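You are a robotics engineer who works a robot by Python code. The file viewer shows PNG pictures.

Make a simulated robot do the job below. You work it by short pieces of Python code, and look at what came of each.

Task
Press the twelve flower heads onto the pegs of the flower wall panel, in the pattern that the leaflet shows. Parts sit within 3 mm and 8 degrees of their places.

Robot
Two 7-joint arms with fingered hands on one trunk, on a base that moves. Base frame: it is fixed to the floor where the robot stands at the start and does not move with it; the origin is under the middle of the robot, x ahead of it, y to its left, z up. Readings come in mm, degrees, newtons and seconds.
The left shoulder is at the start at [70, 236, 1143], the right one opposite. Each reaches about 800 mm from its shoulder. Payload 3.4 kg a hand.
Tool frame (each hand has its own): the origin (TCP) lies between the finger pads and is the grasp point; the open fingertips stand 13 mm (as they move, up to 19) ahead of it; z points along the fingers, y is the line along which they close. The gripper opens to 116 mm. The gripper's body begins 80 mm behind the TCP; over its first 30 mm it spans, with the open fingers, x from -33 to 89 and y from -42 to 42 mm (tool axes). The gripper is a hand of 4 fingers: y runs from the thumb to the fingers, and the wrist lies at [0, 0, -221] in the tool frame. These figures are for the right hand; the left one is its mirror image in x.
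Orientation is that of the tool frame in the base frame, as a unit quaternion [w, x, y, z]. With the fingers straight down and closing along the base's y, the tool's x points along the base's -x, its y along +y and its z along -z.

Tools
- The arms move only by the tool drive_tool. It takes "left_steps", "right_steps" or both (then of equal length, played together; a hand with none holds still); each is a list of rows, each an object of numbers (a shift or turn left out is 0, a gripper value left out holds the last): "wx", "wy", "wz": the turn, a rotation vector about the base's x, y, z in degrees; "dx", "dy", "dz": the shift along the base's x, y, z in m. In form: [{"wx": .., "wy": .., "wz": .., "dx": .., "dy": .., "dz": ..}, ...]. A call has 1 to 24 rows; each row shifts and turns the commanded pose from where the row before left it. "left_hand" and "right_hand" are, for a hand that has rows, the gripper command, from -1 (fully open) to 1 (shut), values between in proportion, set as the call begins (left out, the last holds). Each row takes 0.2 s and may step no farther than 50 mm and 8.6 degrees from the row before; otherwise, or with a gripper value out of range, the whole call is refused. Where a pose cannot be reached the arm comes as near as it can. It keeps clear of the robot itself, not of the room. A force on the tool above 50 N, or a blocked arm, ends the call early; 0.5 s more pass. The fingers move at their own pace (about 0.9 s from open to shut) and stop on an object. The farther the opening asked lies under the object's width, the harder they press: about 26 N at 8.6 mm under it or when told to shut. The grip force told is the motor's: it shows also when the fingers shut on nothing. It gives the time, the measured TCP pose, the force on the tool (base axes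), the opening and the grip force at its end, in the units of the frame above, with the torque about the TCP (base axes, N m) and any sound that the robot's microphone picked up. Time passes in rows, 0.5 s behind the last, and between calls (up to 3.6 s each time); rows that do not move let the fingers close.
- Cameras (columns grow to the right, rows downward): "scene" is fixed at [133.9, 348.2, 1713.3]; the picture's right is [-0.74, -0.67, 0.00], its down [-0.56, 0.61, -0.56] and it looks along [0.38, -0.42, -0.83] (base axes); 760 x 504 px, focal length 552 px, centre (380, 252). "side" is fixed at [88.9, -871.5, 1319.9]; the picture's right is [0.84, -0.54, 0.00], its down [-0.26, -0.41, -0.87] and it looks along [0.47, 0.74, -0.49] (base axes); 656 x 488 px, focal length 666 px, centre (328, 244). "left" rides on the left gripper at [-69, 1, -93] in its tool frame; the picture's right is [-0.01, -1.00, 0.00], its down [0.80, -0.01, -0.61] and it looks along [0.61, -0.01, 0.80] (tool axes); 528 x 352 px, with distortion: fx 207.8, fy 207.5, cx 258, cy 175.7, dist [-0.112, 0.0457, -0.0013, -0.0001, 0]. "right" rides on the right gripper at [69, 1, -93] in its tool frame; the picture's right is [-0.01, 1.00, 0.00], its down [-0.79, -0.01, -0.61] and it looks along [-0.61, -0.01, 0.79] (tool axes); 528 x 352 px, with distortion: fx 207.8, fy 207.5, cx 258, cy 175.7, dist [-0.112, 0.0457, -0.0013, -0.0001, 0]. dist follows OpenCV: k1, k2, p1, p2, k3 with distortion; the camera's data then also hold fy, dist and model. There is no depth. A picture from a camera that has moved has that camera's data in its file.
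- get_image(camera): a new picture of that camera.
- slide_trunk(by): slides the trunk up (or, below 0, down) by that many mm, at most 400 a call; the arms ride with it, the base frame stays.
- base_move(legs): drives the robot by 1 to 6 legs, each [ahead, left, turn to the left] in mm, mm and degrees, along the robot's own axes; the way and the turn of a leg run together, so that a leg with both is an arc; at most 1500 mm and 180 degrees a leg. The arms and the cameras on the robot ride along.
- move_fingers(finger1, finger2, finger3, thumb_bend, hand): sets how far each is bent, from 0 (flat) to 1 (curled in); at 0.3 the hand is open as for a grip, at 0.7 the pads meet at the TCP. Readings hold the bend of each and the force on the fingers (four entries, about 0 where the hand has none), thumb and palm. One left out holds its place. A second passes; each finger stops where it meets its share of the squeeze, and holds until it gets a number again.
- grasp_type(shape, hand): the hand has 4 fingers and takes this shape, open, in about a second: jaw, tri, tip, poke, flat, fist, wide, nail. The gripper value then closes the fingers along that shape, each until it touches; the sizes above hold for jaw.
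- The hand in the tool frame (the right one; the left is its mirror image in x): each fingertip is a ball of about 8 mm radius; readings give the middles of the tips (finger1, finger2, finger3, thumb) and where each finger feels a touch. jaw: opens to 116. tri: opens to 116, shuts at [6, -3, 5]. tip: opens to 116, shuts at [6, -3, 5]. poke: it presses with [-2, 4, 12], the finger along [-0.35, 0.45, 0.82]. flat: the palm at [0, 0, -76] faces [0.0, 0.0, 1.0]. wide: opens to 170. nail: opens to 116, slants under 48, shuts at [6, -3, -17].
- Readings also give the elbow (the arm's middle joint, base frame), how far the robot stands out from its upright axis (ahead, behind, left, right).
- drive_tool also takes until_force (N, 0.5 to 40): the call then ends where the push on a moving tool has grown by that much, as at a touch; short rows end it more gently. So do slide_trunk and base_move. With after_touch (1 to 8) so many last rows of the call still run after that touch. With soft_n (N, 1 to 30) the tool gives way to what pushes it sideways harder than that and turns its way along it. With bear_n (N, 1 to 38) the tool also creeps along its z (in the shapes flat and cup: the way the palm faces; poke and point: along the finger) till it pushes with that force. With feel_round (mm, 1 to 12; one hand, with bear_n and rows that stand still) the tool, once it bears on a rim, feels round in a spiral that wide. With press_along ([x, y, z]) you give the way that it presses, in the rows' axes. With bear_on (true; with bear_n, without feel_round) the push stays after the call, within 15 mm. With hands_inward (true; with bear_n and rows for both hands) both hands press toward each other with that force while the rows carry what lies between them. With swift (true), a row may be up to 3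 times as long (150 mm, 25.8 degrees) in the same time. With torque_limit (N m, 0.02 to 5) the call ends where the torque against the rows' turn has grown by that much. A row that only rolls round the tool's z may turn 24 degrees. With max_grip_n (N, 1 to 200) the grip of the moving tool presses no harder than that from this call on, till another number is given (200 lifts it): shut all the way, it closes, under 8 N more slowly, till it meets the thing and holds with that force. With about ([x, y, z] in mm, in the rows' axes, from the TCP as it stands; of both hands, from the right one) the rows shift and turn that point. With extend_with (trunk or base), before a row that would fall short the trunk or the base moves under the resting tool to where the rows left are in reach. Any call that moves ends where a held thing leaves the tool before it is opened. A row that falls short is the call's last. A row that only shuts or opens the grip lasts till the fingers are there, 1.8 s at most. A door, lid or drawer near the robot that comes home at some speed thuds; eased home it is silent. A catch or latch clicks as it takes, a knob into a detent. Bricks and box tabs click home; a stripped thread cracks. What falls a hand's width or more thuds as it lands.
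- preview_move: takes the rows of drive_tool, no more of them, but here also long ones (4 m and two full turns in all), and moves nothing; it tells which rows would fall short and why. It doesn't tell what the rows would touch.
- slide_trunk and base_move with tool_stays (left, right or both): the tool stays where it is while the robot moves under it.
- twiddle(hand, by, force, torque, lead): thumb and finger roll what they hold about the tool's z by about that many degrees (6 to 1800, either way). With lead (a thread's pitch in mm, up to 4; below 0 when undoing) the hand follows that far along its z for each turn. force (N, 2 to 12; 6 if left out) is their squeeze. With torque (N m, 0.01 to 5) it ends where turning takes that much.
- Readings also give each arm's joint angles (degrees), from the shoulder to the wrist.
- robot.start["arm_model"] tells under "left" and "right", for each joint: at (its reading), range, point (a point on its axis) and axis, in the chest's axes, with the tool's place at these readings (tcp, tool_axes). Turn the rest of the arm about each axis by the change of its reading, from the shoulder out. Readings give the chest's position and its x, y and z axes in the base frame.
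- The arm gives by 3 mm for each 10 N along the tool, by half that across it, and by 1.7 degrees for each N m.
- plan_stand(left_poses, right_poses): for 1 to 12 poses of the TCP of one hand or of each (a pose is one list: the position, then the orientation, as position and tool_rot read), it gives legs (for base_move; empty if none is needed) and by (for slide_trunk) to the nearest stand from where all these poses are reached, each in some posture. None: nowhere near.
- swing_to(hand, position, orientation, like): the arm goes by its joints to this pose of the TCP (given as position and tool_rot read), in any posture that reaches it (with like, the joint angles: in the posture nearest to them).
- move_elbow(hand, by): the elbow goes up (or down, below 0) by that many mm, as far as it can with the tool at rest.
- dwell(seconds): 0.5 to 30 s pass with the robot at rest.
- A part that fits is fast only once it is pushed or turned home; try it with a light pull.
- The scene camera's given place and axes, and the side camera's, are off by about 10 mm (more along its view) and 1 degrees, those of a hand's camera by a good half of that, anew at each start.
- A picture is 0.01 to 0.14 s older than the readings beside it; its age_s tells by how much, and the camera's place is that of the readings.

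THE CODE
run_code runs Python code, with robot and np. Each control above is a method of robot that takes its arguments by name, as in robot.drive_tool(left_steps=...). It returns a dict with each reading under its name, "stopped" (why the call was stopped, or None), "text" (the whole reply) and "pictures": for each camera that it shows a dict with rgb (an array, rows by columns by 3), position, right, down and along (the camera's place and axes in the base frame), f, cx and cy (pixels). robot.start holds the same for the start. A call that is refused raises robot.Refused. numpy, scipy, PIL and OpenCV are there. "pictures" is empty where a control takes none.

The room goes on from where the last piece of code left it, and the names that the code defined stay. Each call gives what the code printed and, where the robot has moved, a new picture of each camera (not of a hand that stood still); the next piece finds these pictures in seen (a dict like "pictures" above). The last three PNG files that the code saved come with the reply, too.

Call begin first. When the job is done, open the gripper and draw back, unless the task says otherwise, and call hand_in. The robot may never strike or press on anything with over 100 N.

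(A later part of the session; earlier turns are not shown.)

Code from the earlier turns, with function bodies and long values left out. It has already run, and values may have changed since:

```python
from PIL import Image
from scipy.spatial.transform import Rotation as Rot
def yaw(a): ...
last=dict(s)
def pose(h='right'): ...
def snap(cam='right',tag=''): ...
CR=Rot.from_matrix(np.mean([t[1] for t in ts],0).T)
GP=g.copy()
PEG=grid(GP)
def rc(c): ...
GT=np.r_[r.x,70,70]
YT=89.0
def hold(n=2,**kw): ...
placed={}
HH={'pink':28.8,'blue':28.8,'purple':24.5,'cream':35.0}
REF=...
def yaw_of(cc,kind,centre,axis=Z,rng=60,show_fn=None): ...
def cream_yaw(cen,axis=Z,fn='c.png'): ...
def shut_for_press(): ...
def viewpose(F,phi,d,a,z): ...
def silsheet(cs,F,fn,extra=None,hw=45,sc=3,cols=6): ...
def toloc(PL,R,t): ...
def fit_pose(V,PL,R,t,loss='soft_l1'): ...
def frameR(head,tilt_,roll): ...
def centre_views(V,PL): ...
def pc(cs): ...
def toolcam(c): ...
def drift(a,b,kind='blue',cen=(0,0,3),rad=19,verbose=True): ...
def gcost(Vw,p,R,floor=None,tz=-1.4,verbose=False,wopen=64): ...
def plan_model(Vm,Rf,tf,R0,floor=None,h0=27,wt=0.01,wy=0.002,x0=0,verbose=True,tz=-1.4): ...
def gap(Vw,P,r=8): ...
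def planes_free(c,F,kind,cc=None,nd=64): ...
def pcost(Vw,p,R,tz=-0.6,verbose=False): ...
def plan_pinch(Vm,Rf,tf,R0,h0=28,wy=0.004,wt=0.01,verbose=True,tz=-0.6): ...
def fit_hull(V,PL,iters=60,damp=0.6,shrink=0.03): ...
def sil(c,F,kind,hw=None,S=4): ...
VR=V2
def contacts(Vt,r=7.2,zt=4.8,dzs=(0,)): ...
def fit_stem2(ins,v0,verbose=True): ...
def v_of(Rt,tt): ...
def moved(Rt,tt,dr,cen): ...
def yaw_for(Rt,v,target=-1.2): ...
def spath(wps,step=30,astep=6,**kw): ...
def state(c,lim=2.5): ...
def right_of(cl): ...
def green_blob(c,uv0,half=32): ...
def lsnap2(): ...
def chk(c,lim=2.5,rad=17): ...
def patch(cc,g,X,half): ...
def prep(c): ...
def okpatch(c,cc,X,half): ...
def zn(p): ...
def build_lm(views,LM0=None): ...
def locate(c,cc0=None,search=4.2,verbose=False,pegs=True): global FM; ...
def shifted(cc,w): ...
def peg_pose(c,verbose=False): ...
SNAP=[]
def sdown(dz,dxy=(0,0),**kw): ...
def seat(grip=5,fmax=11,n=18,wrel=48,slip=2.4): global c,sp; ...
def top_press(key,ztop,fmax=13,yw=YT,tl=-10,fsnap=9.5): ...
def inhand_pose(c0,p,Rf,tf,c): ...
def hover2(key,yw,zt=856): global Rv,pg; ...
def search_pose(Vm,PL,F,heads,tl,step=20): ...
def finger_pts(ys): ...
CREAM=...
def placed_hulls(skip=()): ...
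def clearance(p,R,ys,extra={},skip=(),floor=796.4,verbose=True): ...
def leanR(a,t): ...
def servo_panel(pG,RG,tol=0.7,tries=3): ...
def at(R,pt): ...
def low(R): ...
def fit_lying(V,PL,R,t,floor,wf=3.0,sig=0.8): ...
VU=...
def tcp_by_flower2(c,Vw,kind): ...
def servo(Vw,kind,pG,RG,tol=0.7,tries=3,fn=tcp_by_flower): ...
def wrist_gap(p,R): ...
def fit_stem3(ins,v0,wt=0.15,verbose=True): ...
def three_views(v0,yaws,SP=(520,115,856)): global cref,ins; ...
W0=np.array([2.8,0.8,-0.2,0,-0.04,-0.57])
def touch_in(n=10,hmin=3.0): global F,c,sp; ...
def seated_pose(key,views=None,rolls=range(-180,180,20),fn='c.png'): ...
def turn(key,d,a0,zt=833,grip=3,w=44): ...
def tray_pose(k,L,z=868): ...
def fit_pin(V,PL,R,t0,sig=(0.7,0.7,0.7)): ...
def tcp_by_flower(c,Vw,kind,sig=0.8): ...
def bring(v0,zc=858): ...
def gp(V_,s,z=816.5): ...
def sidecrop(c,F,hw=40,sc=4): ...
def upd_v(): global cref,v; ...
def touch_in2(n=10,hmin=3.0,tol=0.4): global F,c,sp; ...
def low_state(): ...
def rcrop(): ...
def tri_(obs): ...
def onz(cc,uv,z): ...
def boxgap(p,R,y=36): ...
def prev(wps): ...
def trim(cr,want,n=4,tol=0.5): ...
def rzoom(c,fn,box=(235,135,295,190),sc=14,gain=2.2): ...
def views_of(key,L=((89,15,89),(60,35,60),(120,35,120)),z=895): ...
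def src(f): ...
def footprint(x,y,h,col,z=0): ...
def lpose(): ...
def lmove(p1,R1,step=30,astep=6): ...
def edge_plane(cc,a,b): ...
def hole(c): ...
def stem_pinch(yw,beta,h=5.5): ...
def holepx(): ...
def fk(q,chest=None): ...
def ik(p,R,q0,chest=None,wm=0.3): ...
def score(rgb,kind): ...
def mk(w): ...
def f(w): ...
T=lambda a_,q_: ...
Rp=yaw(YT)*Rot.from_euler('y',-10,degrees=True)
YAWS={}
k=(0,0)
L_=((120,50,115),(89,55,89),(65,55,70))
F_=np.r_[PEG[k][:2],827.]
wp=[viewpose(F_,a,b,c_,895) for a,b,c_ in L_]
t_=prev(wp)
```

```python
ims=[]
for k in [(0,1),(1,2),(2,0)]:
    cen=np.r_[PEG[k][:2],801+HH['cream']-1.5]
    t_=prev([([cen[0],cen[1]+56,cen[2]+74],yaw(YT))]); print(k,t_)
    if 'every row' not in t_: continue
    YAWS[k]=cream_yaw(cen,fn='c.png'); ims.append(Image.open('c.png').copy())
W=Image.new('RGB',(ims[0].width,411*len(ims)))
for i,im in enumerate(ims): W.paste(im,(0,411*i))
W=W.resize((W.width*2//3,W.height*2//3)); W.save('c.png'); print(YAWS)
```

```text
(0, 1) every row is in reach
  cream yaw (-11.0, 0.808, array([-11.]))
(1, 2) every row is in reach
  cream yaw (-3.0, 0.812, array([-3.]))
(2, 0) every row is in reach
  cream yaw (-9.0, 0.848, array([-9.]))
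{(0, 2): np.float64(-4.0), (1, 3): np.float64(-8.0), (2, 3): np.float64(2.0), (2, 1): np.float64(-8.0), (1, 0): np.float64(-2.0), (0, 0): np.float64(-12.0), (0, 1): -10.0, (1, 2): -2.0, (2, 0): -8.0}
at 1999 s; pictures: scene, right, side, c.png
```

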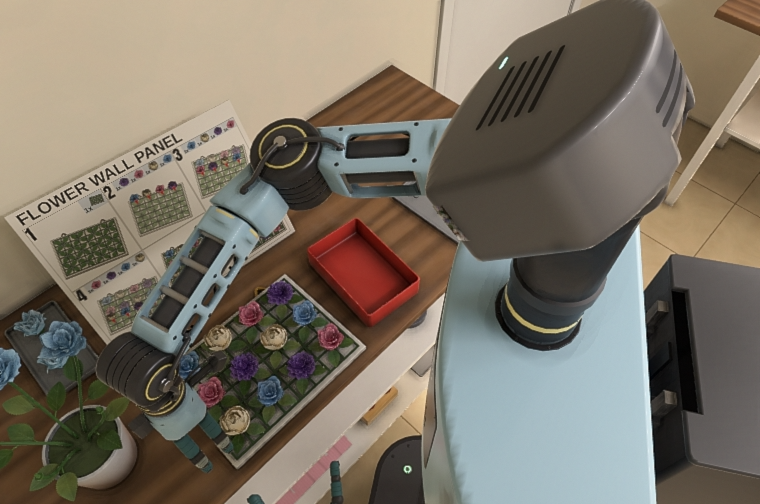

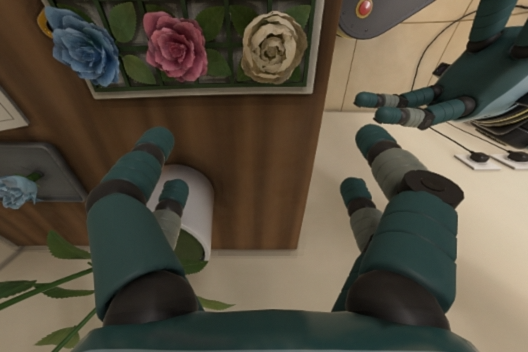

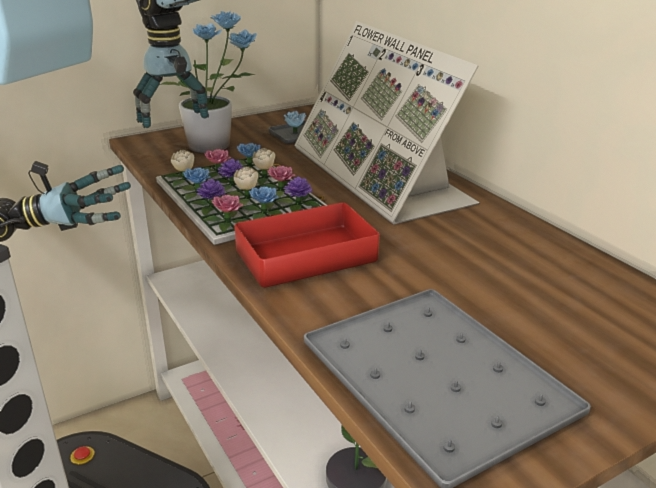

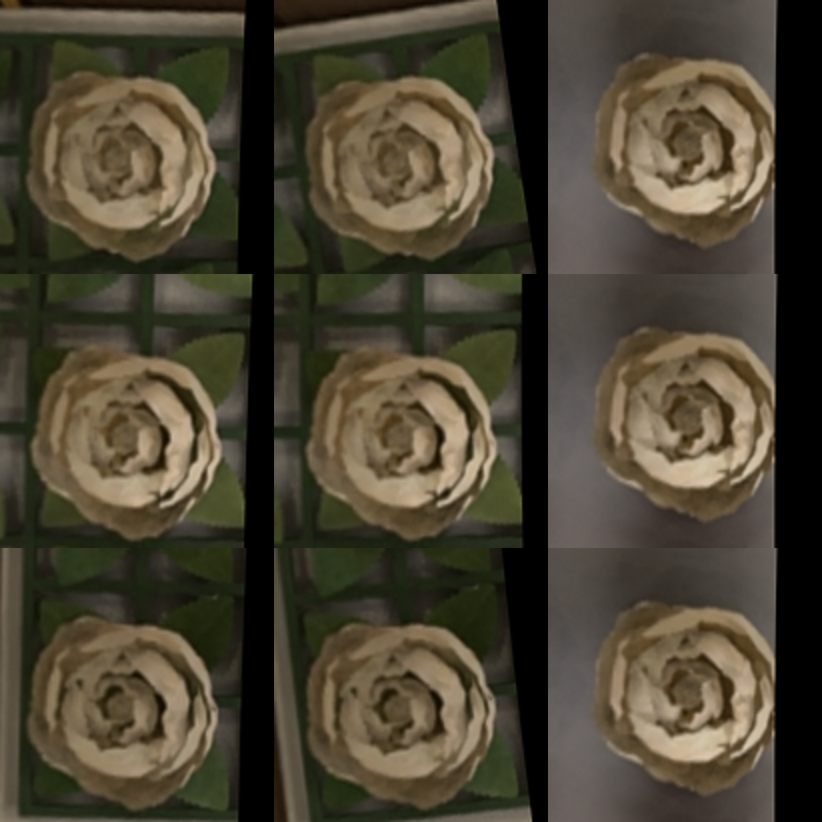

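```python
import types
fn=[n for n,o in list(globals().items()) if isinstance(o,types.FunctionType)]
print(fn)
print(np.shape(VR),np.shape(VU),type(CREAM),type(CR), type(GT), GT if isinstance(GT,dict) else None, GP if isinstance(GP,dict) else None)
for zz in range(10,42,3):
    m=np.abs(VR[:,2]-zz)<1.6
    if m.any(): print(zz, np.round(np.hypot(VR[m,0],VR[m,1]).max(),1), m.sum())
p,R=pose(); spath([([560,230,905],yaw(YT))],step=25)
```

```text
['up', 'ray', 'onz', 'tri', 'proj', 'q2R', 'R2q', 'yaw', 'upd', 'pose', 'rows_to', 'show', 'mv', 'pv', 'snap', 'fk', 'horiz', 'least_squares', 'ik', 'view', 'ike', 'cam_in_tool', 'grid', 'fingermask', 'detect_peg', 'corr_cam', 'get_obs', 'fit', 'cam_from_tcp', 'tilt', 'avg_cam', 'rc', 'T', 'mo', 'f', 'bgmask', 'projN', 'gv', 'hold', 'rel', 'shift', 'avgpos', 'fing', 'lsnap', 'gray', 'ecc', 'rays', 'stem_contour', 'stem_axis', 'stem_res', 'Lcam', 'draw_stem', 'all_contour', 'fit_stem', 'upright', 'stem_now', 'tcp_for', 'lzoom', 'goto_fine', 'profile', 'touches', 'mosaic', 'carry', 'inspect', 'green_blob', 'dyn_mask', 'peg_pose', 'stem_vis', 'hzoom', 'hzoom2', 'step_down', 'mo2', 'colmask', 'blob_ray', 'head_centre', 'approach', 'centre_and_grip', 'along_R', 'faxis', 'lean_from', 'measure_lean', 'rectify', 'feat', 'make_ref', 'yaw_of', 'plan_grasp', 'descend', 'tray_shift', 'lift_off', 'to_inspect', 'look', 'feats', 'relocate_left', 'nrm', 'locate_left', 'inhand', 'path', 'hover', 'top_press', 'check_yaw', 'cream_yaw', 'engage', 'push_on', 'release', 'shut_for_press', 'twist', 'mp', 'crop', 'lcrop', 'viewpose', 'shoot', 'sheet', 'score', 'sil', 'planes', 'pegcam', 'silsheet', 'toloc', 'fit_hull', 'fit_pose', 'frameR', 'centre_views', 'contacts', 'pc', 'toolcam', 'drift', 'gcost', 'minimize', 'plan_model', 'gap', 'planes_free', 'tcp_by_flower',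 'pcost', 'plan_pinch', '_sil', 'servo', 'fit_stem2', 'v_of', 'moved', 'yaw_for', 'spath', 'state', 'right_of', 'hover2', 'sdown', 'seat', 'lsnap2', 'chk', 'bring', 'patch', 'prep', 'okpatch', 'zn', 'build_lm', 'locate', 'shifted', 'peg_pose_old', 'inhand_pose', 'touch_in', 'search_pose', 'finger_pts', 'placed_hulls', 'clearance', 'leanR', 'servo_panel', 'at', 'low', 'fit_lying', 'tcp_by_flower2', 'wrist_gap', 'fit_stem3', 'three_views', 'seated_pose', 'turn', 'tray_pose', 'fit_pin', 'gp', 'sidecrop', 'upd_v', 'touch_in2', 'low_state', 'rcrop', '_score_old', 'tri_', 'boxgap', 'prev', 'trim', 'rzoom', 'views_of', 'src', 'footprint', 'lpose', 'lmove', 'edge_plane', 'hole', 'stem_pinch', 'holepx', 'mk']
(44, 3) (36, 3) <class 'numpy.ndarray'> <class 'scipy.spatial.transform._rotation.Rotation'> <class 'numpy.ndarray'> None None
16 12.2 4
19 17.6 2
22 23.9 4
25 26.3 6
28 28.4 8
31 25.5 11
34 25.1 8
37 18.9 3
40 14.6 1
at 2001 s; pictures: scene, right, side
```

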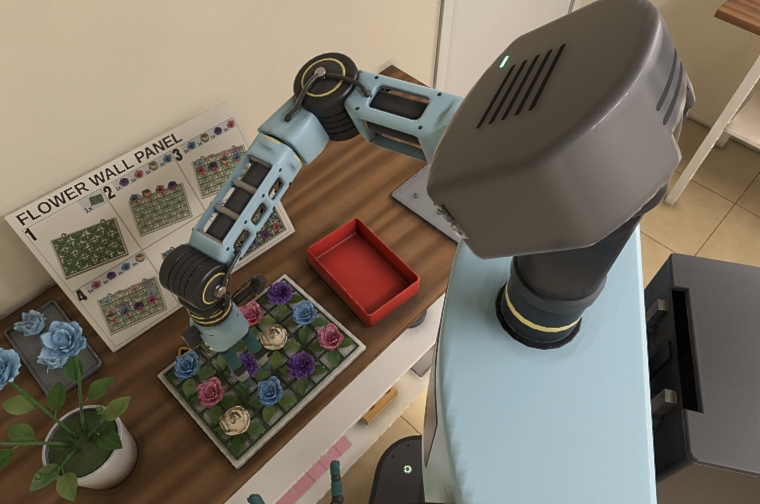

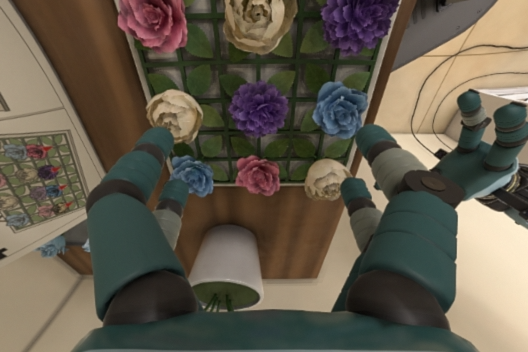

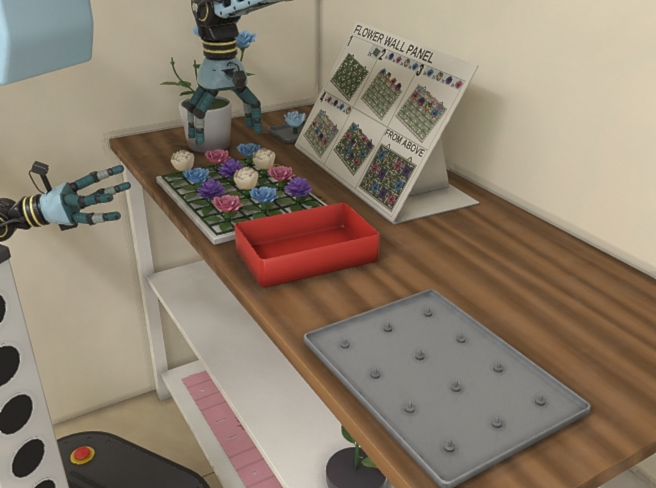

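```python
print(np.shape(CREAM)); print(np.round(CREAM,1) if np.size(CREAM)<40 else '')
```

```text
(80, 3)
at 2001 s; pictures: none, as the robot has not moved
```

```python
YAWS.update({(0,3):5,(1,1):-4,(2,2):0,(0,0):-11})
def hull_of(k):
    V_={'cream':CREAM,'purple':VU}.get(placed[k],VR)
    return Rot.from_euler('z',YAWS[k],degrees=True).apply(V_)+np.r_[PEG[k][:2],801.]
def plan_turn(k,a0,zt,marg=2.5,verbose=True):
    R_=yaw(a0); pG=np.r_[PEG[k][:2],zt+4.8]; Vt=R_.inv().apply(hull_of(k)-pG)
    Y_,Tn=contacts(Vt); ym=np.abs(Y_[0]).max()+marg; w=2*ym-16
    cl=clearance(pG,R_,[ym]*4,skip=(k,),verbose=False); cl.pop('floor')
    if verbose: print(k,a0,zt,'y',Y_[0].round(1),'nz',(Tn[0,:,2]/7.2).round(2),'w',round(w,1),cl)
    return w,cl
for k in [(2,1),(2,0),(0,1)]:
    for zt in ((830,833,836) if placed[k]!='cream' else (834,838,842)):
        for a0 in (75,85,95): plan_turn(k,a0,zt)
```

```text
(2, 1) 75 830 y [ 24.   25.3 -21.8 -28.6] nz [-0.  -0.4 -0.2  0.3] w 46.3 {(1, 2): 21.9, (1, 1): 4.4, (2, 0): 20.0, (2, 2): 18.9}
(2, 1) 85 830 y [ 25.2  24.8 -20.5 -26.4] nz [-0.  -0.3 -0.1  0.3] w 41.9 {(1, 1): 9.7, (2, 0): 25.5, (2, 2): 24.0}
(2, 1) 95 830 y [ 25.   24.1 -20.5 -25. ] nz [ 0.  -0.4 -0.1  0.3] w 39.0 {(1, 1): 10.4, (2, 0): 23.3, (2, 2): 20.6}
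(2, 1) 75 833 y [ 23.7  26.3 -22.1 -26.5] nz [ 0.3 -0.1  0.1  0.7] w 42.0 {(1, 2): 24.2, (1, 1): 7.7, (2, 0): 19.1, (2, 2): 18.7}
(2, 1) 85 833 y [ 24.6  26.1 -20.3 -24.9] nz [ 0.4 -0.1  0.3  0.6] w 41.2 {(1, 1): 11.2, (2, 0): 24.8, (2, 2): 24.3}
(2, 1) 95 833 y [ 23.9  25.3 -20.  -23.7] nz [ 0.4 -0.1  0.3  0.5] w 39.6 {(1, 1): 11.6, (2, 0): 22.9, (2, 2): 21.6}
(2, 1) 75 836 y [ 21.5  25.9 -19.9 -23.1] nz [0.7 0.3 0.5 0.7] w 40.8 {(1, 1): 9.9, (2, 0): 18.6, (2, 2): 19.4}
(2, 1) 85 836 y [ 21.1  26.  -18.5 -22. ] nz [0.8 0.1 0.4 0.7] w 41.0 {(1, 1): 12.8, (2, 0): 24.5, (2, 2): 25.0}
(2, 1) 95 836 y [ 18.7  25.3 -18.4 -21. ] nz [0.7 0.1 0.4 0.7] w 39.6 {(1, 1): 13.0, (2, 0): 22.6, (2, 2): 22.7}
(2, 0) 75 834 y [ 22.5  22.5 -23.2 -23.6] nz [-0.3 -0.3 -0.2 -0.2] w 36.3 {(1, 0): 7.9, (2, 1): 20.6}
(2, 0) 85 834 y [ 22.8  22.3 -23.5 -23.2] nz [-0.3 -0.3 -0.2 -0.2] w 35.9 {(1, 0): 10.7, (2, 1): 25.8}
(2, 0) 95 834 y [ 22.5  22.3 -23.2 -23.4] nz [-0.3 -0.3 -0.2 -0.2] w 35.9 {(1, 0): 13.3, (2, 1): 21.7}
(2, 0) 75 838 y [ 23.7  24.  -23.6 -24. ] nz [-0.1 -0.1  0.   0. ] w 37.0 {(1, 0): 9.4, (2, 1): 21.3}
(2, 0) 85 838 y [ 23.9  23.6 -23.8 -23.6] nz [-0.1 -0.1  0.   0. ] w 36.8 {(1, 0): 12.2, (2, 1): 26.5}
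(2, 0) 95 838 y [ 23.7  23.9 -23.6 -23.8] nz [-0.1 -0.1  0.   0. ] w 36.7 {(1, 0): 14.9, (2, 1): 22.0}
(2, 0) 75 842 y [ 23.5  23.9 -23.3 -23.7] nz [0.1 0.1 0.1 0.1] w 36.8 {(1, 0): 11.4, (2, 1): 22.5}
(2, 0) 85 842 y [ 23.7  23.5 -23.6 -23.3] nz [0.1 0.1 0.1 0.1] w 36.4 {(1, 0): 14.5, (2, 1): 27.4}
(2, 0) 95 842 y [ 23.5  23.8 -23.3 -23.6] nz [0.1 0.1 0.1 0.1] w 36.5 {(1, 0): 17.0, (2, 1): 22.6}
(0, 1) 75 834 y [ 22.4  22.6 -23.1 -23.6] nz [-0.3 -0.3 -0.2 -0.2] w 36.2 {(0, 2): 20.6, (0, 0): 19.4, (1, 1): 12.8}
(0, 1) 85 834 y [ 22.9  22.1 -23.6 -23.1] nz [-0.3 -0.3 -0.2 -0.2] w 36.2 {(0, 2): 25.8, (0, 0): 24.0, (1, 1): 16.7}
(0, 1) 95 834 y [ 22.5  22.5 -23.2 -23.6] nz [-0.3 -0.3 -0.2 -0.2] w 36.2 {(0, 2): 21.7, (0, 0): 18.8, (1, 1): 13.7}
(0, 1) 75 838 y [ 23.6  24.  -23.5 -24. ] nz [-0.1 -0.1  0.   0. ] w 37.0 {(0, 2): 21.3, (0, 0): 20.5, (1, 1): 14.6}
(0, 1) 85 838 y [ 24.1  23.5 -24.  -23.5] nz [-0.1 -0.1  0.   0. ] w 37.1 {(0, 2): 26.6, (0, 0): 25.1, (1, 1): 18.2}
(0, 1) 95 838 y [ 23.7  24.  -23.6 -24. ] nz [-0.1 -0.1  0.   0. ] w 37.0 {(0, 2): 22.0, (0, 0): 20.0, (1, 1): 15.4}
(0, 1) 75 842 y [ 23.3  23.9 -23.2 -23.7] nz [0.1 0.1 0.1 0.1] w 36.8 {(0, 2): 22.5, (0, 0): 22.1, (1, 1): 16.8}
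(0, 1) 85 842 y [ 23.8  23.4 -23.7 -23.2] nz [0.1 0.1 0.1 0.1] w 36.7 {(0, 2): 27.5, (0, 0): 26.4, (1, 1): 20.5}
(0, 1) 95 842 y [ 23.4  23.9 -23.3 -23.7] nz [0.1 0.1 0.1 0.1] w 36.8 {(0, 2): 22.7, (0, 0): 21.5, (1, 1): 17.4}
at 2001 s; pictures: none, as the robot has not moved
```

```python
k=(2,1); plan_turn(k,85,832,marg=4.5)
spath([(np.r_[PEG[k][:2],900],yaw(85))],step=25)
turn(k,8,85,zt=832,grip=3,w=45)
vv=views_of(k,((89,15,89),(60,35,60),(120,35,115))); YAWS[k]=seated_pose(k,vv); print(locate(vv[0])[1].round(2), SNAP[-2:])
```

```text
(2, 1) 85 832 y [ 25.   25.8 -20.5 -25.6] nz [ 0.2 -0.3  0.   0.5] w 44.5 {(1, 1): 9.3, (2, 0): 25.8, (2, 2): 25.0}
   lm 10 pegs 0 w [5.89, -2.56, 0.31, 0.01, -0.2, -0.11] med 0.43
  err [ -2.3   3.1 -23.6] 10
  err [-2.8  1.   1.1] 8
   lm 8 pegs 0 w [6.65, -2.68, 0.07, 0.04, -0.09, 0.15] med 0.36
  err [ -2.7   1.  -17. ] 8
  err [-0.3  0.  -0.9] 8
  err [ 0.4  0.5 -0.4] 8
w 33.0 g 2.5 ff [3.3, 3.1, 1.8, 0.0, 2.7, 0.0] tips [[18.9, 23.0, 5.1], [-18.7, 22.8, 5.4], [-19.4, -19.8, 4.8], [19.0, -27.3, 5.3]] F [-0.9, -0.3, -0.2] T [-0.03, 0.01, -0.01]
     touch-tip [[-3.0, -4.7, 1.9], [2.6, -4.7, -2.5], [4.6, 3.8, 1.8], [-1.8, 5.1, 3.0]]
   F [ 1.1 -0.6  1.7] T [-0.05, 0.0, 0.0] [3.3 2.4 2.1 3.7] None
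(2, 1) blue yaw -2.0 rms 0.35 next 1.24 free fit [ 4. -0. -2.] [0.6 1.3 1.3]
[ 5.1 -2.2 -0.1 -0.   0.  -0.4] []
at 2018 s; pictures: scene, right, side
```

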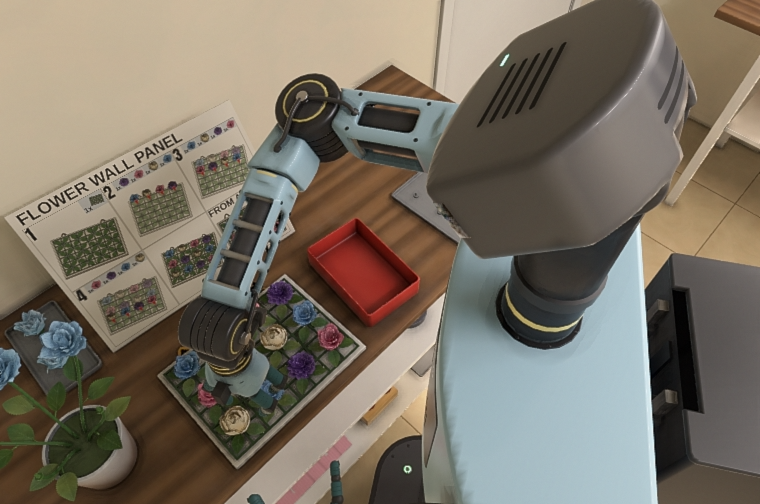

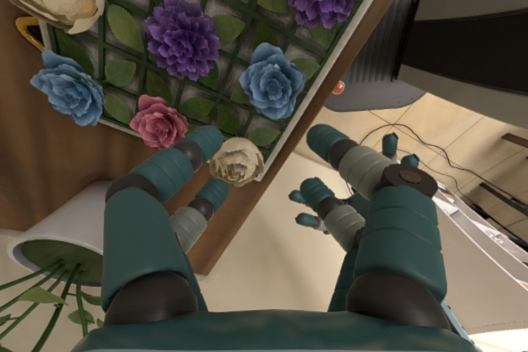

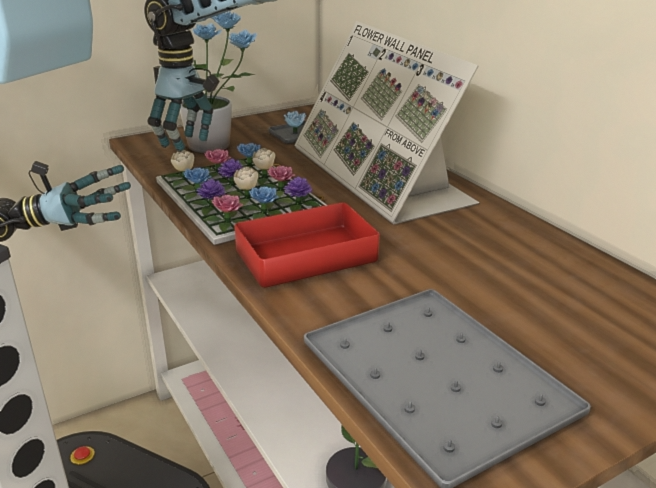

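```python
k=(2,0); plan_turn(k,85,840,marg=5.5)
spath([(np.r_[PEG[k][:2],905],yaw(85))],step=25)
turn(k,7.5,85,zt=840,grip=3,w=44)
cen=np.r_[PEG[k][:2]+W0[:2]*[1,1]*0,801+HH['cream']-1.5]; YAWS[k]=cream_yaw(cen,fn='c.png'); print(YAWS[k])
```

```text
(2, 0) 85 840 y [ 23.8  23.6 -23.7 -23.4] nz [0.  0.  0.1 0.1] w 42.7 {(1, 0): 11.0, (2, 1): 28.2}
   lm 2 pegs 0 w [4.58, -0.97, -0.05, 0.08, -0.01, -0.38] med 0.09
  err [ -2.3   1.5 -24.1] 2
  err [-0.4  1.9 -0.1] 0
  err [ -0.4   1.9 -18.1] 0
  err [ 0.2 -1.2 -0.2] 0
  err [-0.4  1.5  1.2] 0
w 24.3 g 2.9 ff [3.0, 2.9, 3.1, 0.1, 2.2, 0.1] tips [[18.3, 21.0, 5.9], [-18.9, 21.5, 4.9], [-19.1, -25.2, 5.4], [19.2, -18.2, 4.4]] F [0.5, -0.6, -1.0] T [0.03, 0.08, 0.0]
     touch-tip [[-4.4, -3.8, -1.0], [4.4, -5.2, -0.2], [3.4, 4.6, -1.1], [-5.2, 3.8, -1.0]]
   F [-0.4 -1.  -0.4] T [-0.04, 0.01, -0.05] [2.8 3.  3.1 2.3] None
  cream yaw (-11.0, 0.769, array([-11.]))
-10.0
at 2031 s; pictures: scene, right, side, c.png
```

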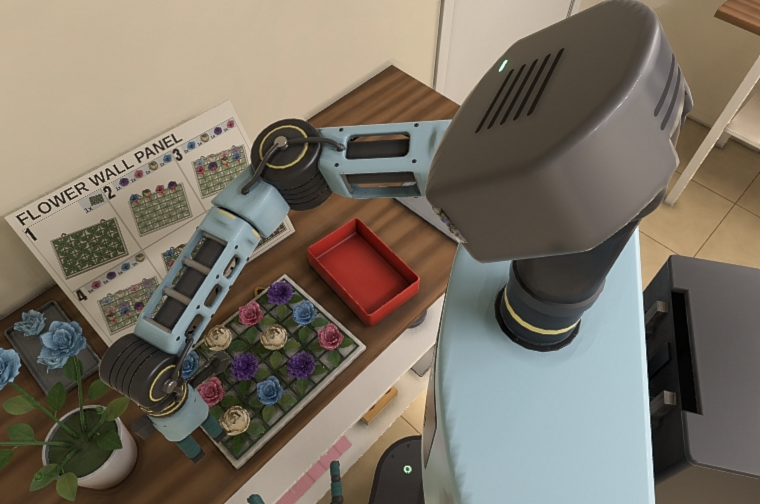

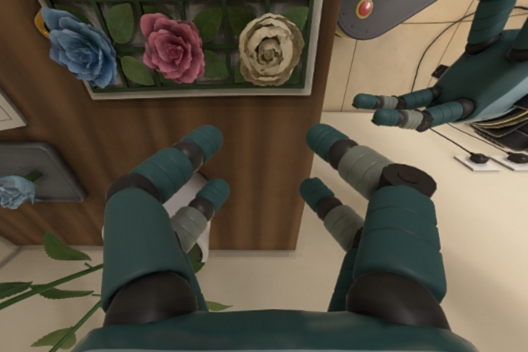

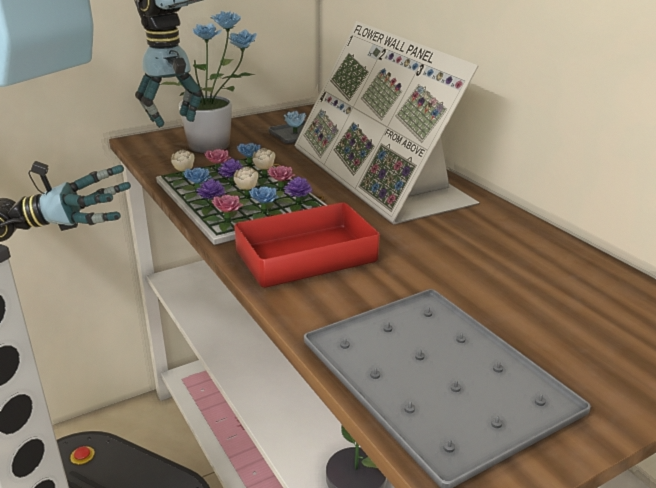

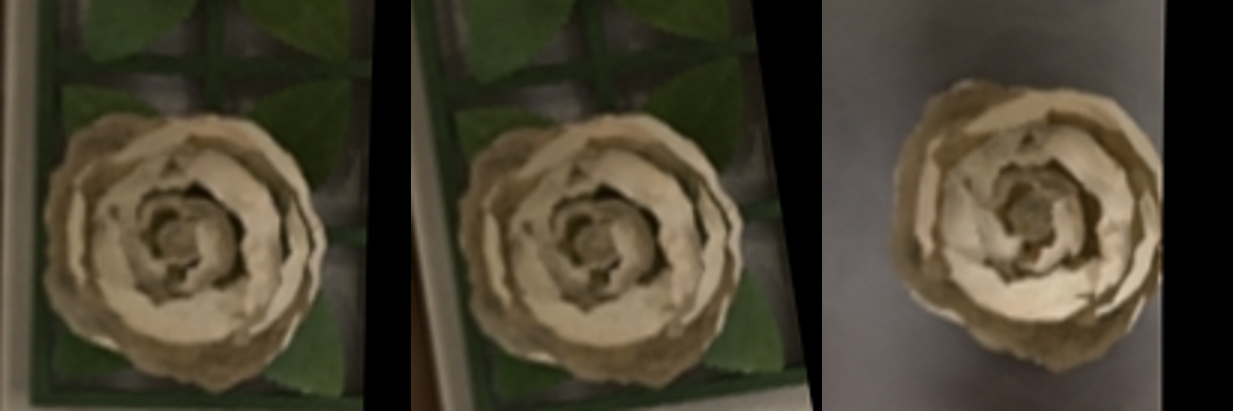

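```python
def cream_yaw2(k,move=True,fn='c.png'):
    cen=np.r_[PEG[k][:2],801+HH['cream']-1.5]+[-5,1,0]
    if move: spath([([cen[0],cen[1]+56,cen[2]+74],yaw(YT))],step=25)
    hold(1); cc=rc(snap()); best=None
    for dx in (-6,-3,0,3,6):
        for dy in (-6,-3,0,3,6):
            y=yaw_of(cc,'cream',cen+[dx,dy,0],rng=24)
            if best is None or y[1]>best[0][1]: best=(y,dx,dy)
    y=yaw_of(cc,'cream',cen+[best[1],best[2],0],rng=24,show_fn=fn); print(k,'yaw',y[0]+1,'score',y[1],'at',best[1:]); return y[0]+1
ims=[]
for k in [(2,0),(1,2),(0,1)]:
    YAWS[k]=cream_yaw2(k); ims.append(Image.open('c.png').copy())
W=Image.new('RGB',(ims[0].width,411*len(ims)))
for i,im in enumerate(ims): W.paste(im,(0,411*i))
W=W.resize((W.width*2//3,W.height*2//3)); W.save('c.png')
```

```text
(2, 0) yaw 4.0 score 0.823 at (0, 3)
(1, 2) yaw -6.0 score 0.904 at (0, 0)
(0, 1) yaw 0.0 score 0.893 at (-3, 0)
at 2036 s; pictures: scene, right, side, c.png
```

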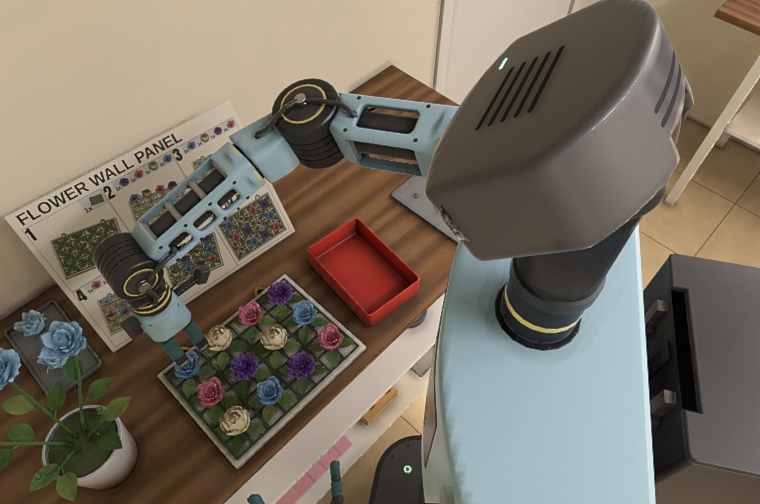

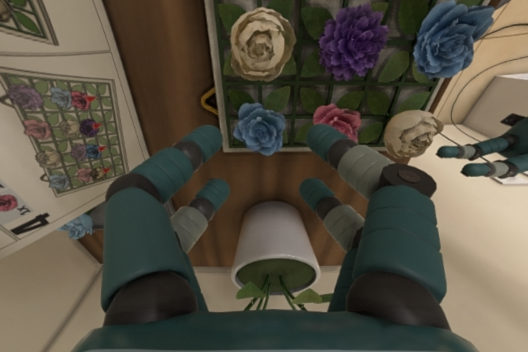

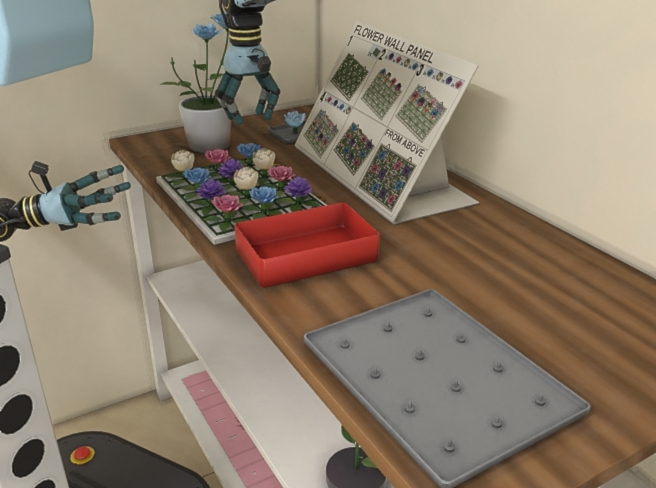

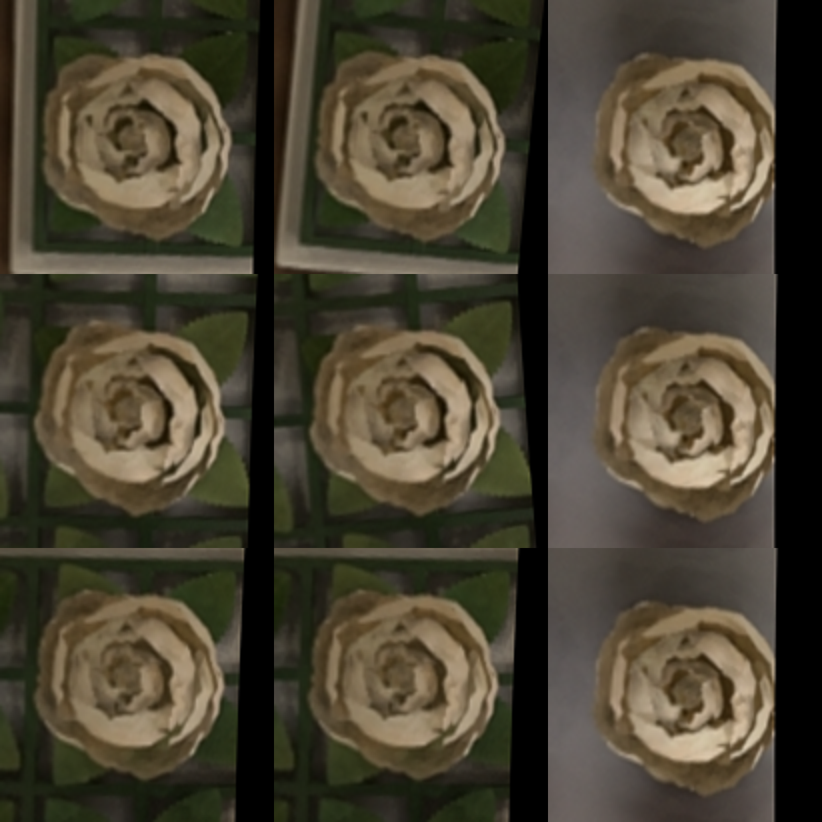

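```python
k=(0,0); plan_turn(k,84,832,marg=5); print(wrist_gap(np.r_[PEG[k][:2]+[-5,1],837],yaw(89)), wrist_gap(np.r_[PEG[k][:2]+[-5,1],880],yaw(89)))
print(prev([(np.r_[PEG[k][:2],895],yaw(84)),(np.r_[PEG[k][:2],836],yaw(84)),(np.r_[PEG[k][:2],836],yaw(96))]))
spath([(np.r_[PEG[k][:2]+[-4,0],895],yaw(84))],step=25)
turn(k,11.5,84,zt=832,grip=3,w=46)
L_=((120,50,115),(89,55,89),(65,55,70)); vv=views_of(k,L_); YAWS[k]=seated_pose(k,vv); print(locate(vv[0])[1].round(2))
```

```text
(0, 0) 84 832 y [ 24.9  25.8 -20.5 -25.3] nz [ 0.2 -0.3  0.2  0.5] w 45.6 {(0, 1): 25.4, (1, 0): 7.6}
112.0 132.0
every row is in reach
   lm 5 pegs 0 w [5.22, -2.24, -0.04, -0.01, 0.07, -0.32] med 0.13
  err [ -1.8   3.3 -23.7] 5
  err [ 0.6 -0.6 -0.9] 3
   lm 3 pegs 0 w [6.37, -2.9, 0.24, -0.01, 0.05, -0.26] med 0.19
  err [  0.6  -0.6 -19. ] 3
  err [ 0.  -0.7  1.2] 2
  err [-0.1  0.2 -0.5] 1
w 32.8 g 3.2 ff [2.8, 2.0, 2.1, 0.1, 1.7, 0.1] tips [[18.7, 24.2, 5.3], [-18.7, 24.7, 4.7], [-18.9, -20.2, 4.7], [19.5, -24.1, 4.0]] F [-0.5, -0.2, -0.4] T [0.01, 0.05, 0.01]
     touch-tip [[-4.2, -5.4, 3.4], [2.9, -6.2, -2.7], [4.8, 4.7, 0.8], [-1.9, 2.5, 3.7]]
   F [-0.1 -0.4  1.7] T [-0.02, 0.03, -0.02] [3.1 1.8 2.1 1.9] None
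(0, 0) blue yaw -2.0 rms 0.37 next 1.28 free fit [-3.  2. -2.] [-0.7 -1.8  2.1]
[ 5.5 -2.2 -0.1 -0.   0.  -0.4]
at 2051 s; pictures: scene, right, side
```

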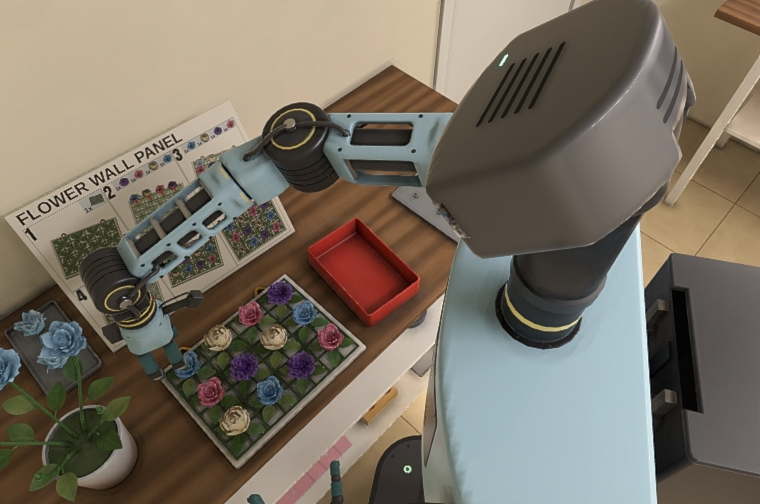

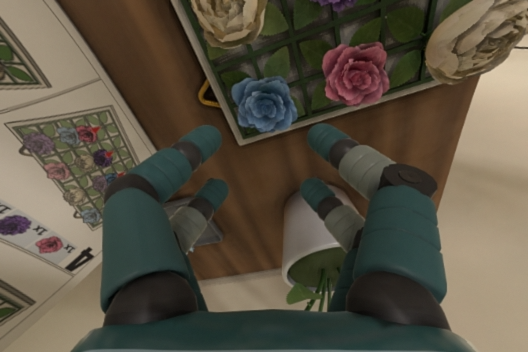

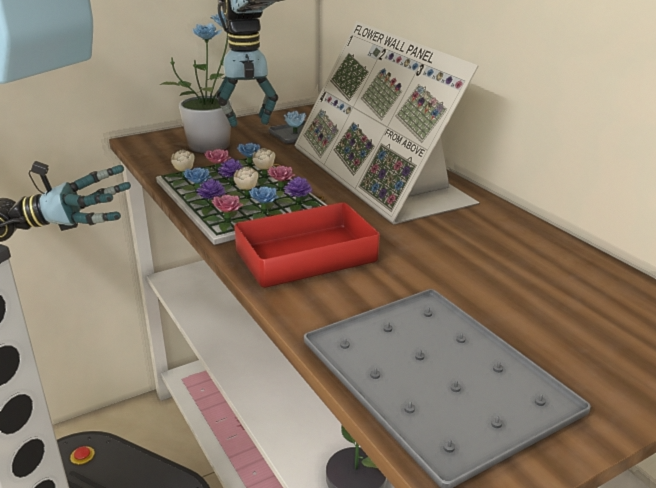

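```python
k=(2,0); spath([([600,270,905],yaw(YT)),(np.r_[PEG[k][:2]+[-4,0],905],yaw(91))],step=25)
turn(k,-5.5,91,zt=840,grip=3,w=44); YAWS[k]=cream_yaw2(k)
k=(1,3); plan_turn(k,85,832,marg=5)
spath([([540,230,905],yaw(YT)),(np.r_[PEG[k][:2]+[-4,0],900],yaw(85))],step=25); print(last['right_joint angles'])
turn(k,8,85,zt=832,grip=3,w=46)
vv=views_of(k); YAWS[k]=seated_pose(k,vv); print(locate(vv[0])[1].round(2))
vv=views_of((0,3)); YAWS[0,3]=seated_pose((0,3),vv)
```

```text
lm 2 pegs 0 w [5.21, -1.17, -0.32, 0.02, 0.01, -0.41] med 0.18
  err [ -3.3   1.9 -24.2] 2
  err [0.6 0.6 0.5] 1
   lm 1 pegs 0 w [4.9, -1.58, -0.16, 0.03, -0.0, -0.39] med 0.03
  err [  1.    0.7 -17.5] 1
  err [ 0.3  0.2 -0.1] 1
w 27.5 g 3.4 ff [2.3, 2.4, 2.6, 0.0, 1.9, 0.1] tips [[18.9, 23.1, 4.2], [-19.3, 20.3, 4.0], [-19.4, -25.1, 4.0], [19.0, -18.8, 4.2]] F [0.8, -0.2, 0.1] T [0.02, 0.03, 0.03]
     touch-tip [[-4.7, -3.7, 0.2], [4.6, -4.4, 0.7], [3.6, 5.6, 0.5], [-4.5, 4.5, -1.0]]
   F [-0.3  0.1  1. ] T [0.03, 0.01, 0.03] [2.5 2.6 2.9 2.1] None
(2, 0) yaw -4.0 score 0.872 at (0, 0)
(1, 3) 85 832 y [ 25.   25.8 -20.5 -25.6] nz [ 0.2 -0.3  0.   0.5] w 45.5 {(0, 3): 8.8, (1, 2): 26.0, (2, 3): 8.0}
[87.6, 58.8, -114.6, 121.2, -105.7, 67.7, 100.8]
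   lm 8 pegs 0 w [6.52, -0.8, -0.23, -0.07, -0.08, 0.03] med 0.18
  err [ -1.8   1.7 -25.1] 8
  err [ 1.5 -0.8  0.3] 2
   lm 2 pegs 0 w [5.78, -2.02, -0.25, -0.04, -0.04, -0.4] med 0.14
  err [  1.5  -0.8 -17.7] 2
  err [ 0.  -0.6  1.1] 2
  err [-0.2 -0.5  1.4] 2
w 34.5 g 3.3 ff [2.6, 1.9, 1.9, 0.0, 1.2, 0.0] tips [[19.0, 24.5, 3.6], [-18.6, 27.5, 5.6], [-19.7, -19.0, 3.6], [19.5, -24.9, 3.8]] F [-1.2, 0.7, 0.0] T [0.0, 0.02, 0.01]
     touch-tip [[-2.8, -4.1, 3.3], [3.2, -5.7, -2.4], [6.1, 4.0, 2.0], [-2.1, 5.1, 4.5]]
   F [-0.4  0.5  0.2] T [0.0, -0.01, -0.02] [1.8 1.4 2.6 0.7] None
(1, 3) blue yaw -2.0 rms 0.41 next 1.3 free fit [ 4.  1. -1.] [0.6 0.6 2.1]
[ 6.6 -2.3 -0.2  0.  -0.1  0. ]
(0, 3) purple yaw 6.0 rms 0.44 next 0.68 free fit [2. 1. 5.] [-0.4  0.1  1.7]
at 2091 s; pictures: scene, right, side, c.png
```

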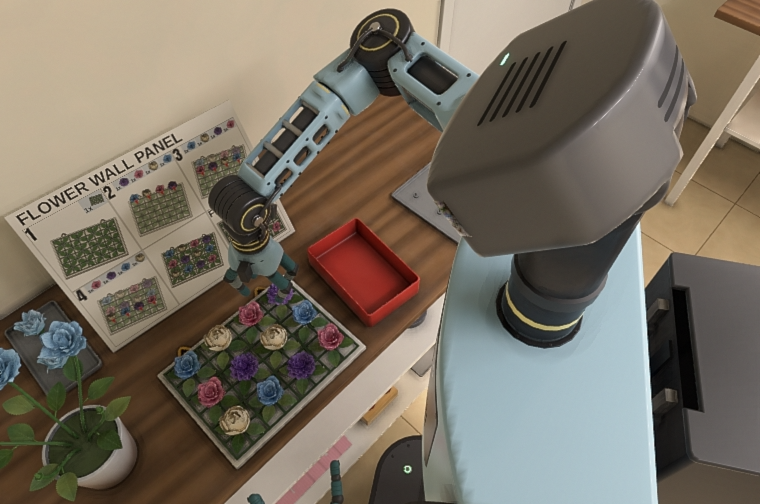

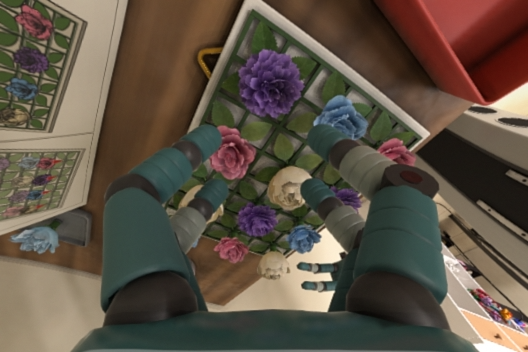

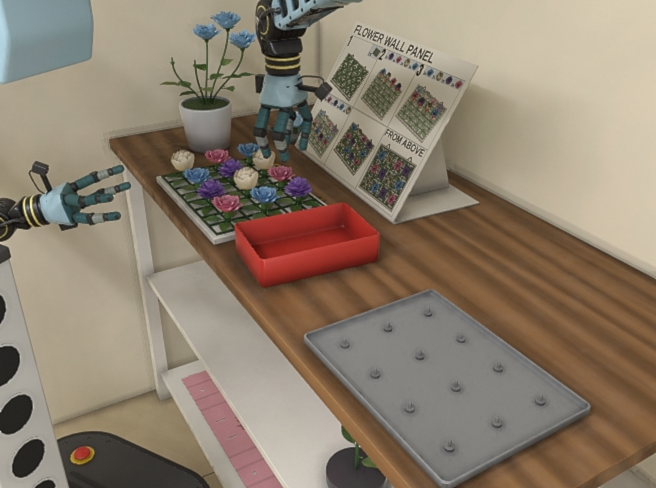

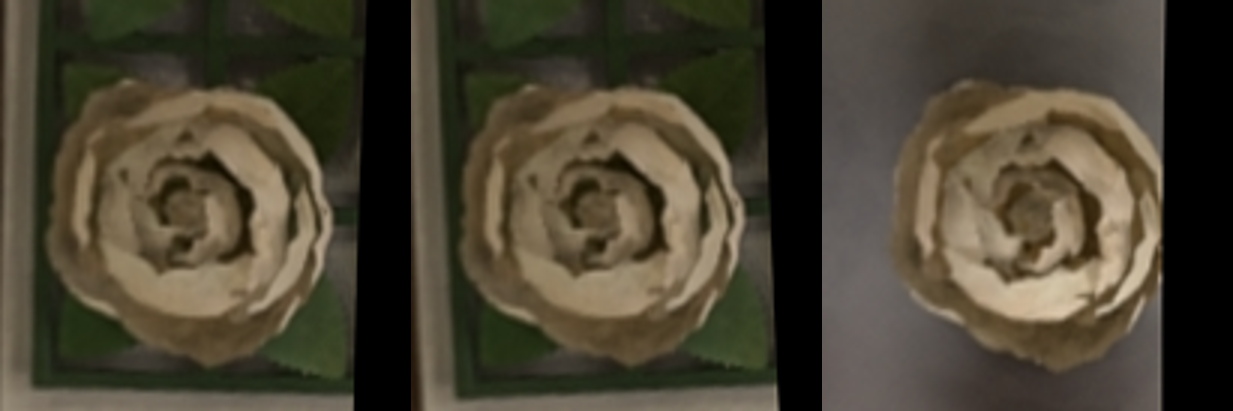

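```python
k=(0,3); plan_turn(k,92,833,marg=4)
spath([(np.r_[PEG[k][:2]+[-4,0],895],yaw(92))],step=25)
turn(k,-7.5,92,zt=833,grip=3,w=46)
vv=views_of(k); YAWS[k]=seated_pose(k,vv); print(locate(vv[0])[1].round(2)); print(YAWS)
```

```text
(0, 3) 92 833 y [ 22.1  22.7 -21.4 -18.1] nz [0.5 0.7 0.5 0.7] w 37.3 {(0, 2): 20.3, (1, 3): 11.0}
   lm 3 pegs 0 w [4.58, -1.25, -0.15, 0.02, 0.01, -0.36] med 0.14
  err [ -1.7   2.8 -22.5] 3
  err [-1.1  1.6 -0.4] 1
   lm 1 pegs 0 w [6.2, -1.08, -0.12, 0.06, -0.05, -0.42] med 0.04
  err [ -1.1   1.6 -18.4] 1
  err [ 0.3 -1.5 -0.7] 0
  err [ 0.8 -0.3  0.2] 1
w 24.3 g 3.0 ff [1.9, 4.3, 2.1, 0.0, 2.5, 0.0] tips [[18.7, 23.1, 5.4], [-18.8, 20.7, 5.3], [-18.6, -21.6, 4.5], [18.7, -19.6, 4.6]] F [-0.9, 1.1, 0.1] T [0.0, 0.04, -0.03]
     touch-tip [[-2.6, -4.1, 3.1], [4.9, 0.4, 7.0], [4.4, 6.1, 1.3], [-1.5, 3.7, 5.0]]
   F [-0.8  1.1  1.8] T [0.01, -0.03, 0.03] [1.6 4.1 2.5 1.9] None
(0, 3) purple yaw -4.0 rms 0.5 next 0.71 free fit [ 2. -1. -3.] [ 0.3 -0.5  2.8]
[ 5.7 -2.5 -0.2  0.  -0.1 -0.2]
{(0, 2): np.float64(-4.0), (1, 3): np.float64(-2.0), (2, 3): np.float64(2.0), (2, 1): np.float64(-2.0), (1, 0): np.float64(-2.0), (0, 0): np.float64(-2.0), (0, 1): 0.0, (1, 2): -6.0, (2, 0): -4.0, (0, 3): np.float64(-4.0), (1, 1): -4, (2, 2): 0}
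at 2108 s; pictures: scene, side
```

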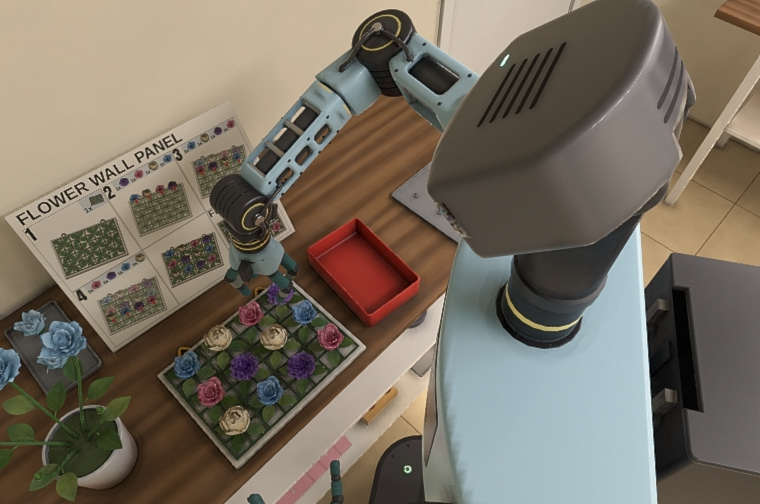

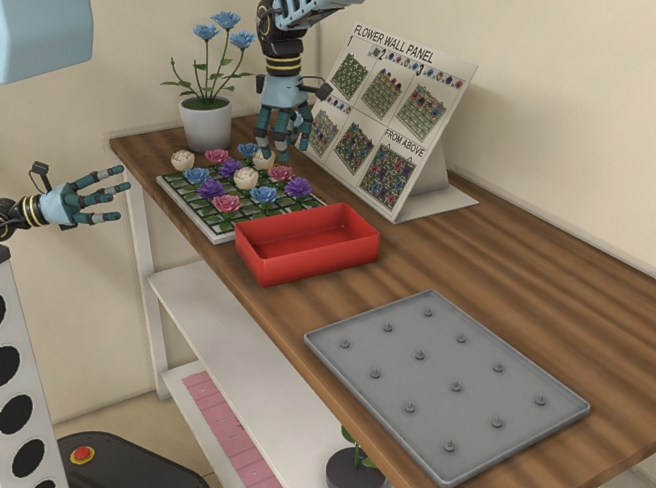

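```python
p,R=pose(); spath([([p[0],p[1],905],yaw(YT))],step=25); shut_for_press()
for k,zt in [((0,3),845),((1,3),841),((2,1),841)]:
    p,R=pose(); spath([([p[0],p[1],902],Rp),(PEG[k]*[1,1,0]+[-4,19,902],Rp)],step=25)
    print(k,end=' '); im=top_press(k,zt,fmax=9.5)
print(last['right_joint angles'])
print([ (k,wrist_gap(PEG[k]*[1,1,0]+[-4,19,z_],Rp)) for k in [(2,0),(0,0)] for z_ in (850,902)])
```

```text
(0, 3) press (pad bottom z, N) [(845.2, -0.1), (845.4, 0.1), (844.9, 2.6), (844.7, 5.9), (844.1, 9.2), (844.0, 11.4)] side [ 2.2 -0.7] off [0.3 0.4] no snap
(1, 3) press (pad bottom z, N) [(843.4, -0.2), (841.8, -0.0), (840.6, 0.3), (839.5, 2.2), (839.2, 6.0), (839.2, 8.4), (838.6, 11.2)] side [ 0.9 -0.3] off [1.5 2.4] no snap
(2, 1) press (pad bottom z, N) [(843.6, -0.2), (842.2, 0.0), (842.1, 0.1), (840.7, 3.4), (840.8, 7.9), (840.8, 10.7)] side [ 1.  -0.7] off [-1.   0.5] no snap
[80.1, 30.0, -108.0, 109.6, -111.3, 62.6, 116.8]
[((2, 0), 219.0), ((2, 0), 235.0), ((0, 0), 133.0), ((0, 0), 158.0)]
at 2143 s; pictures: scene, right, side
```

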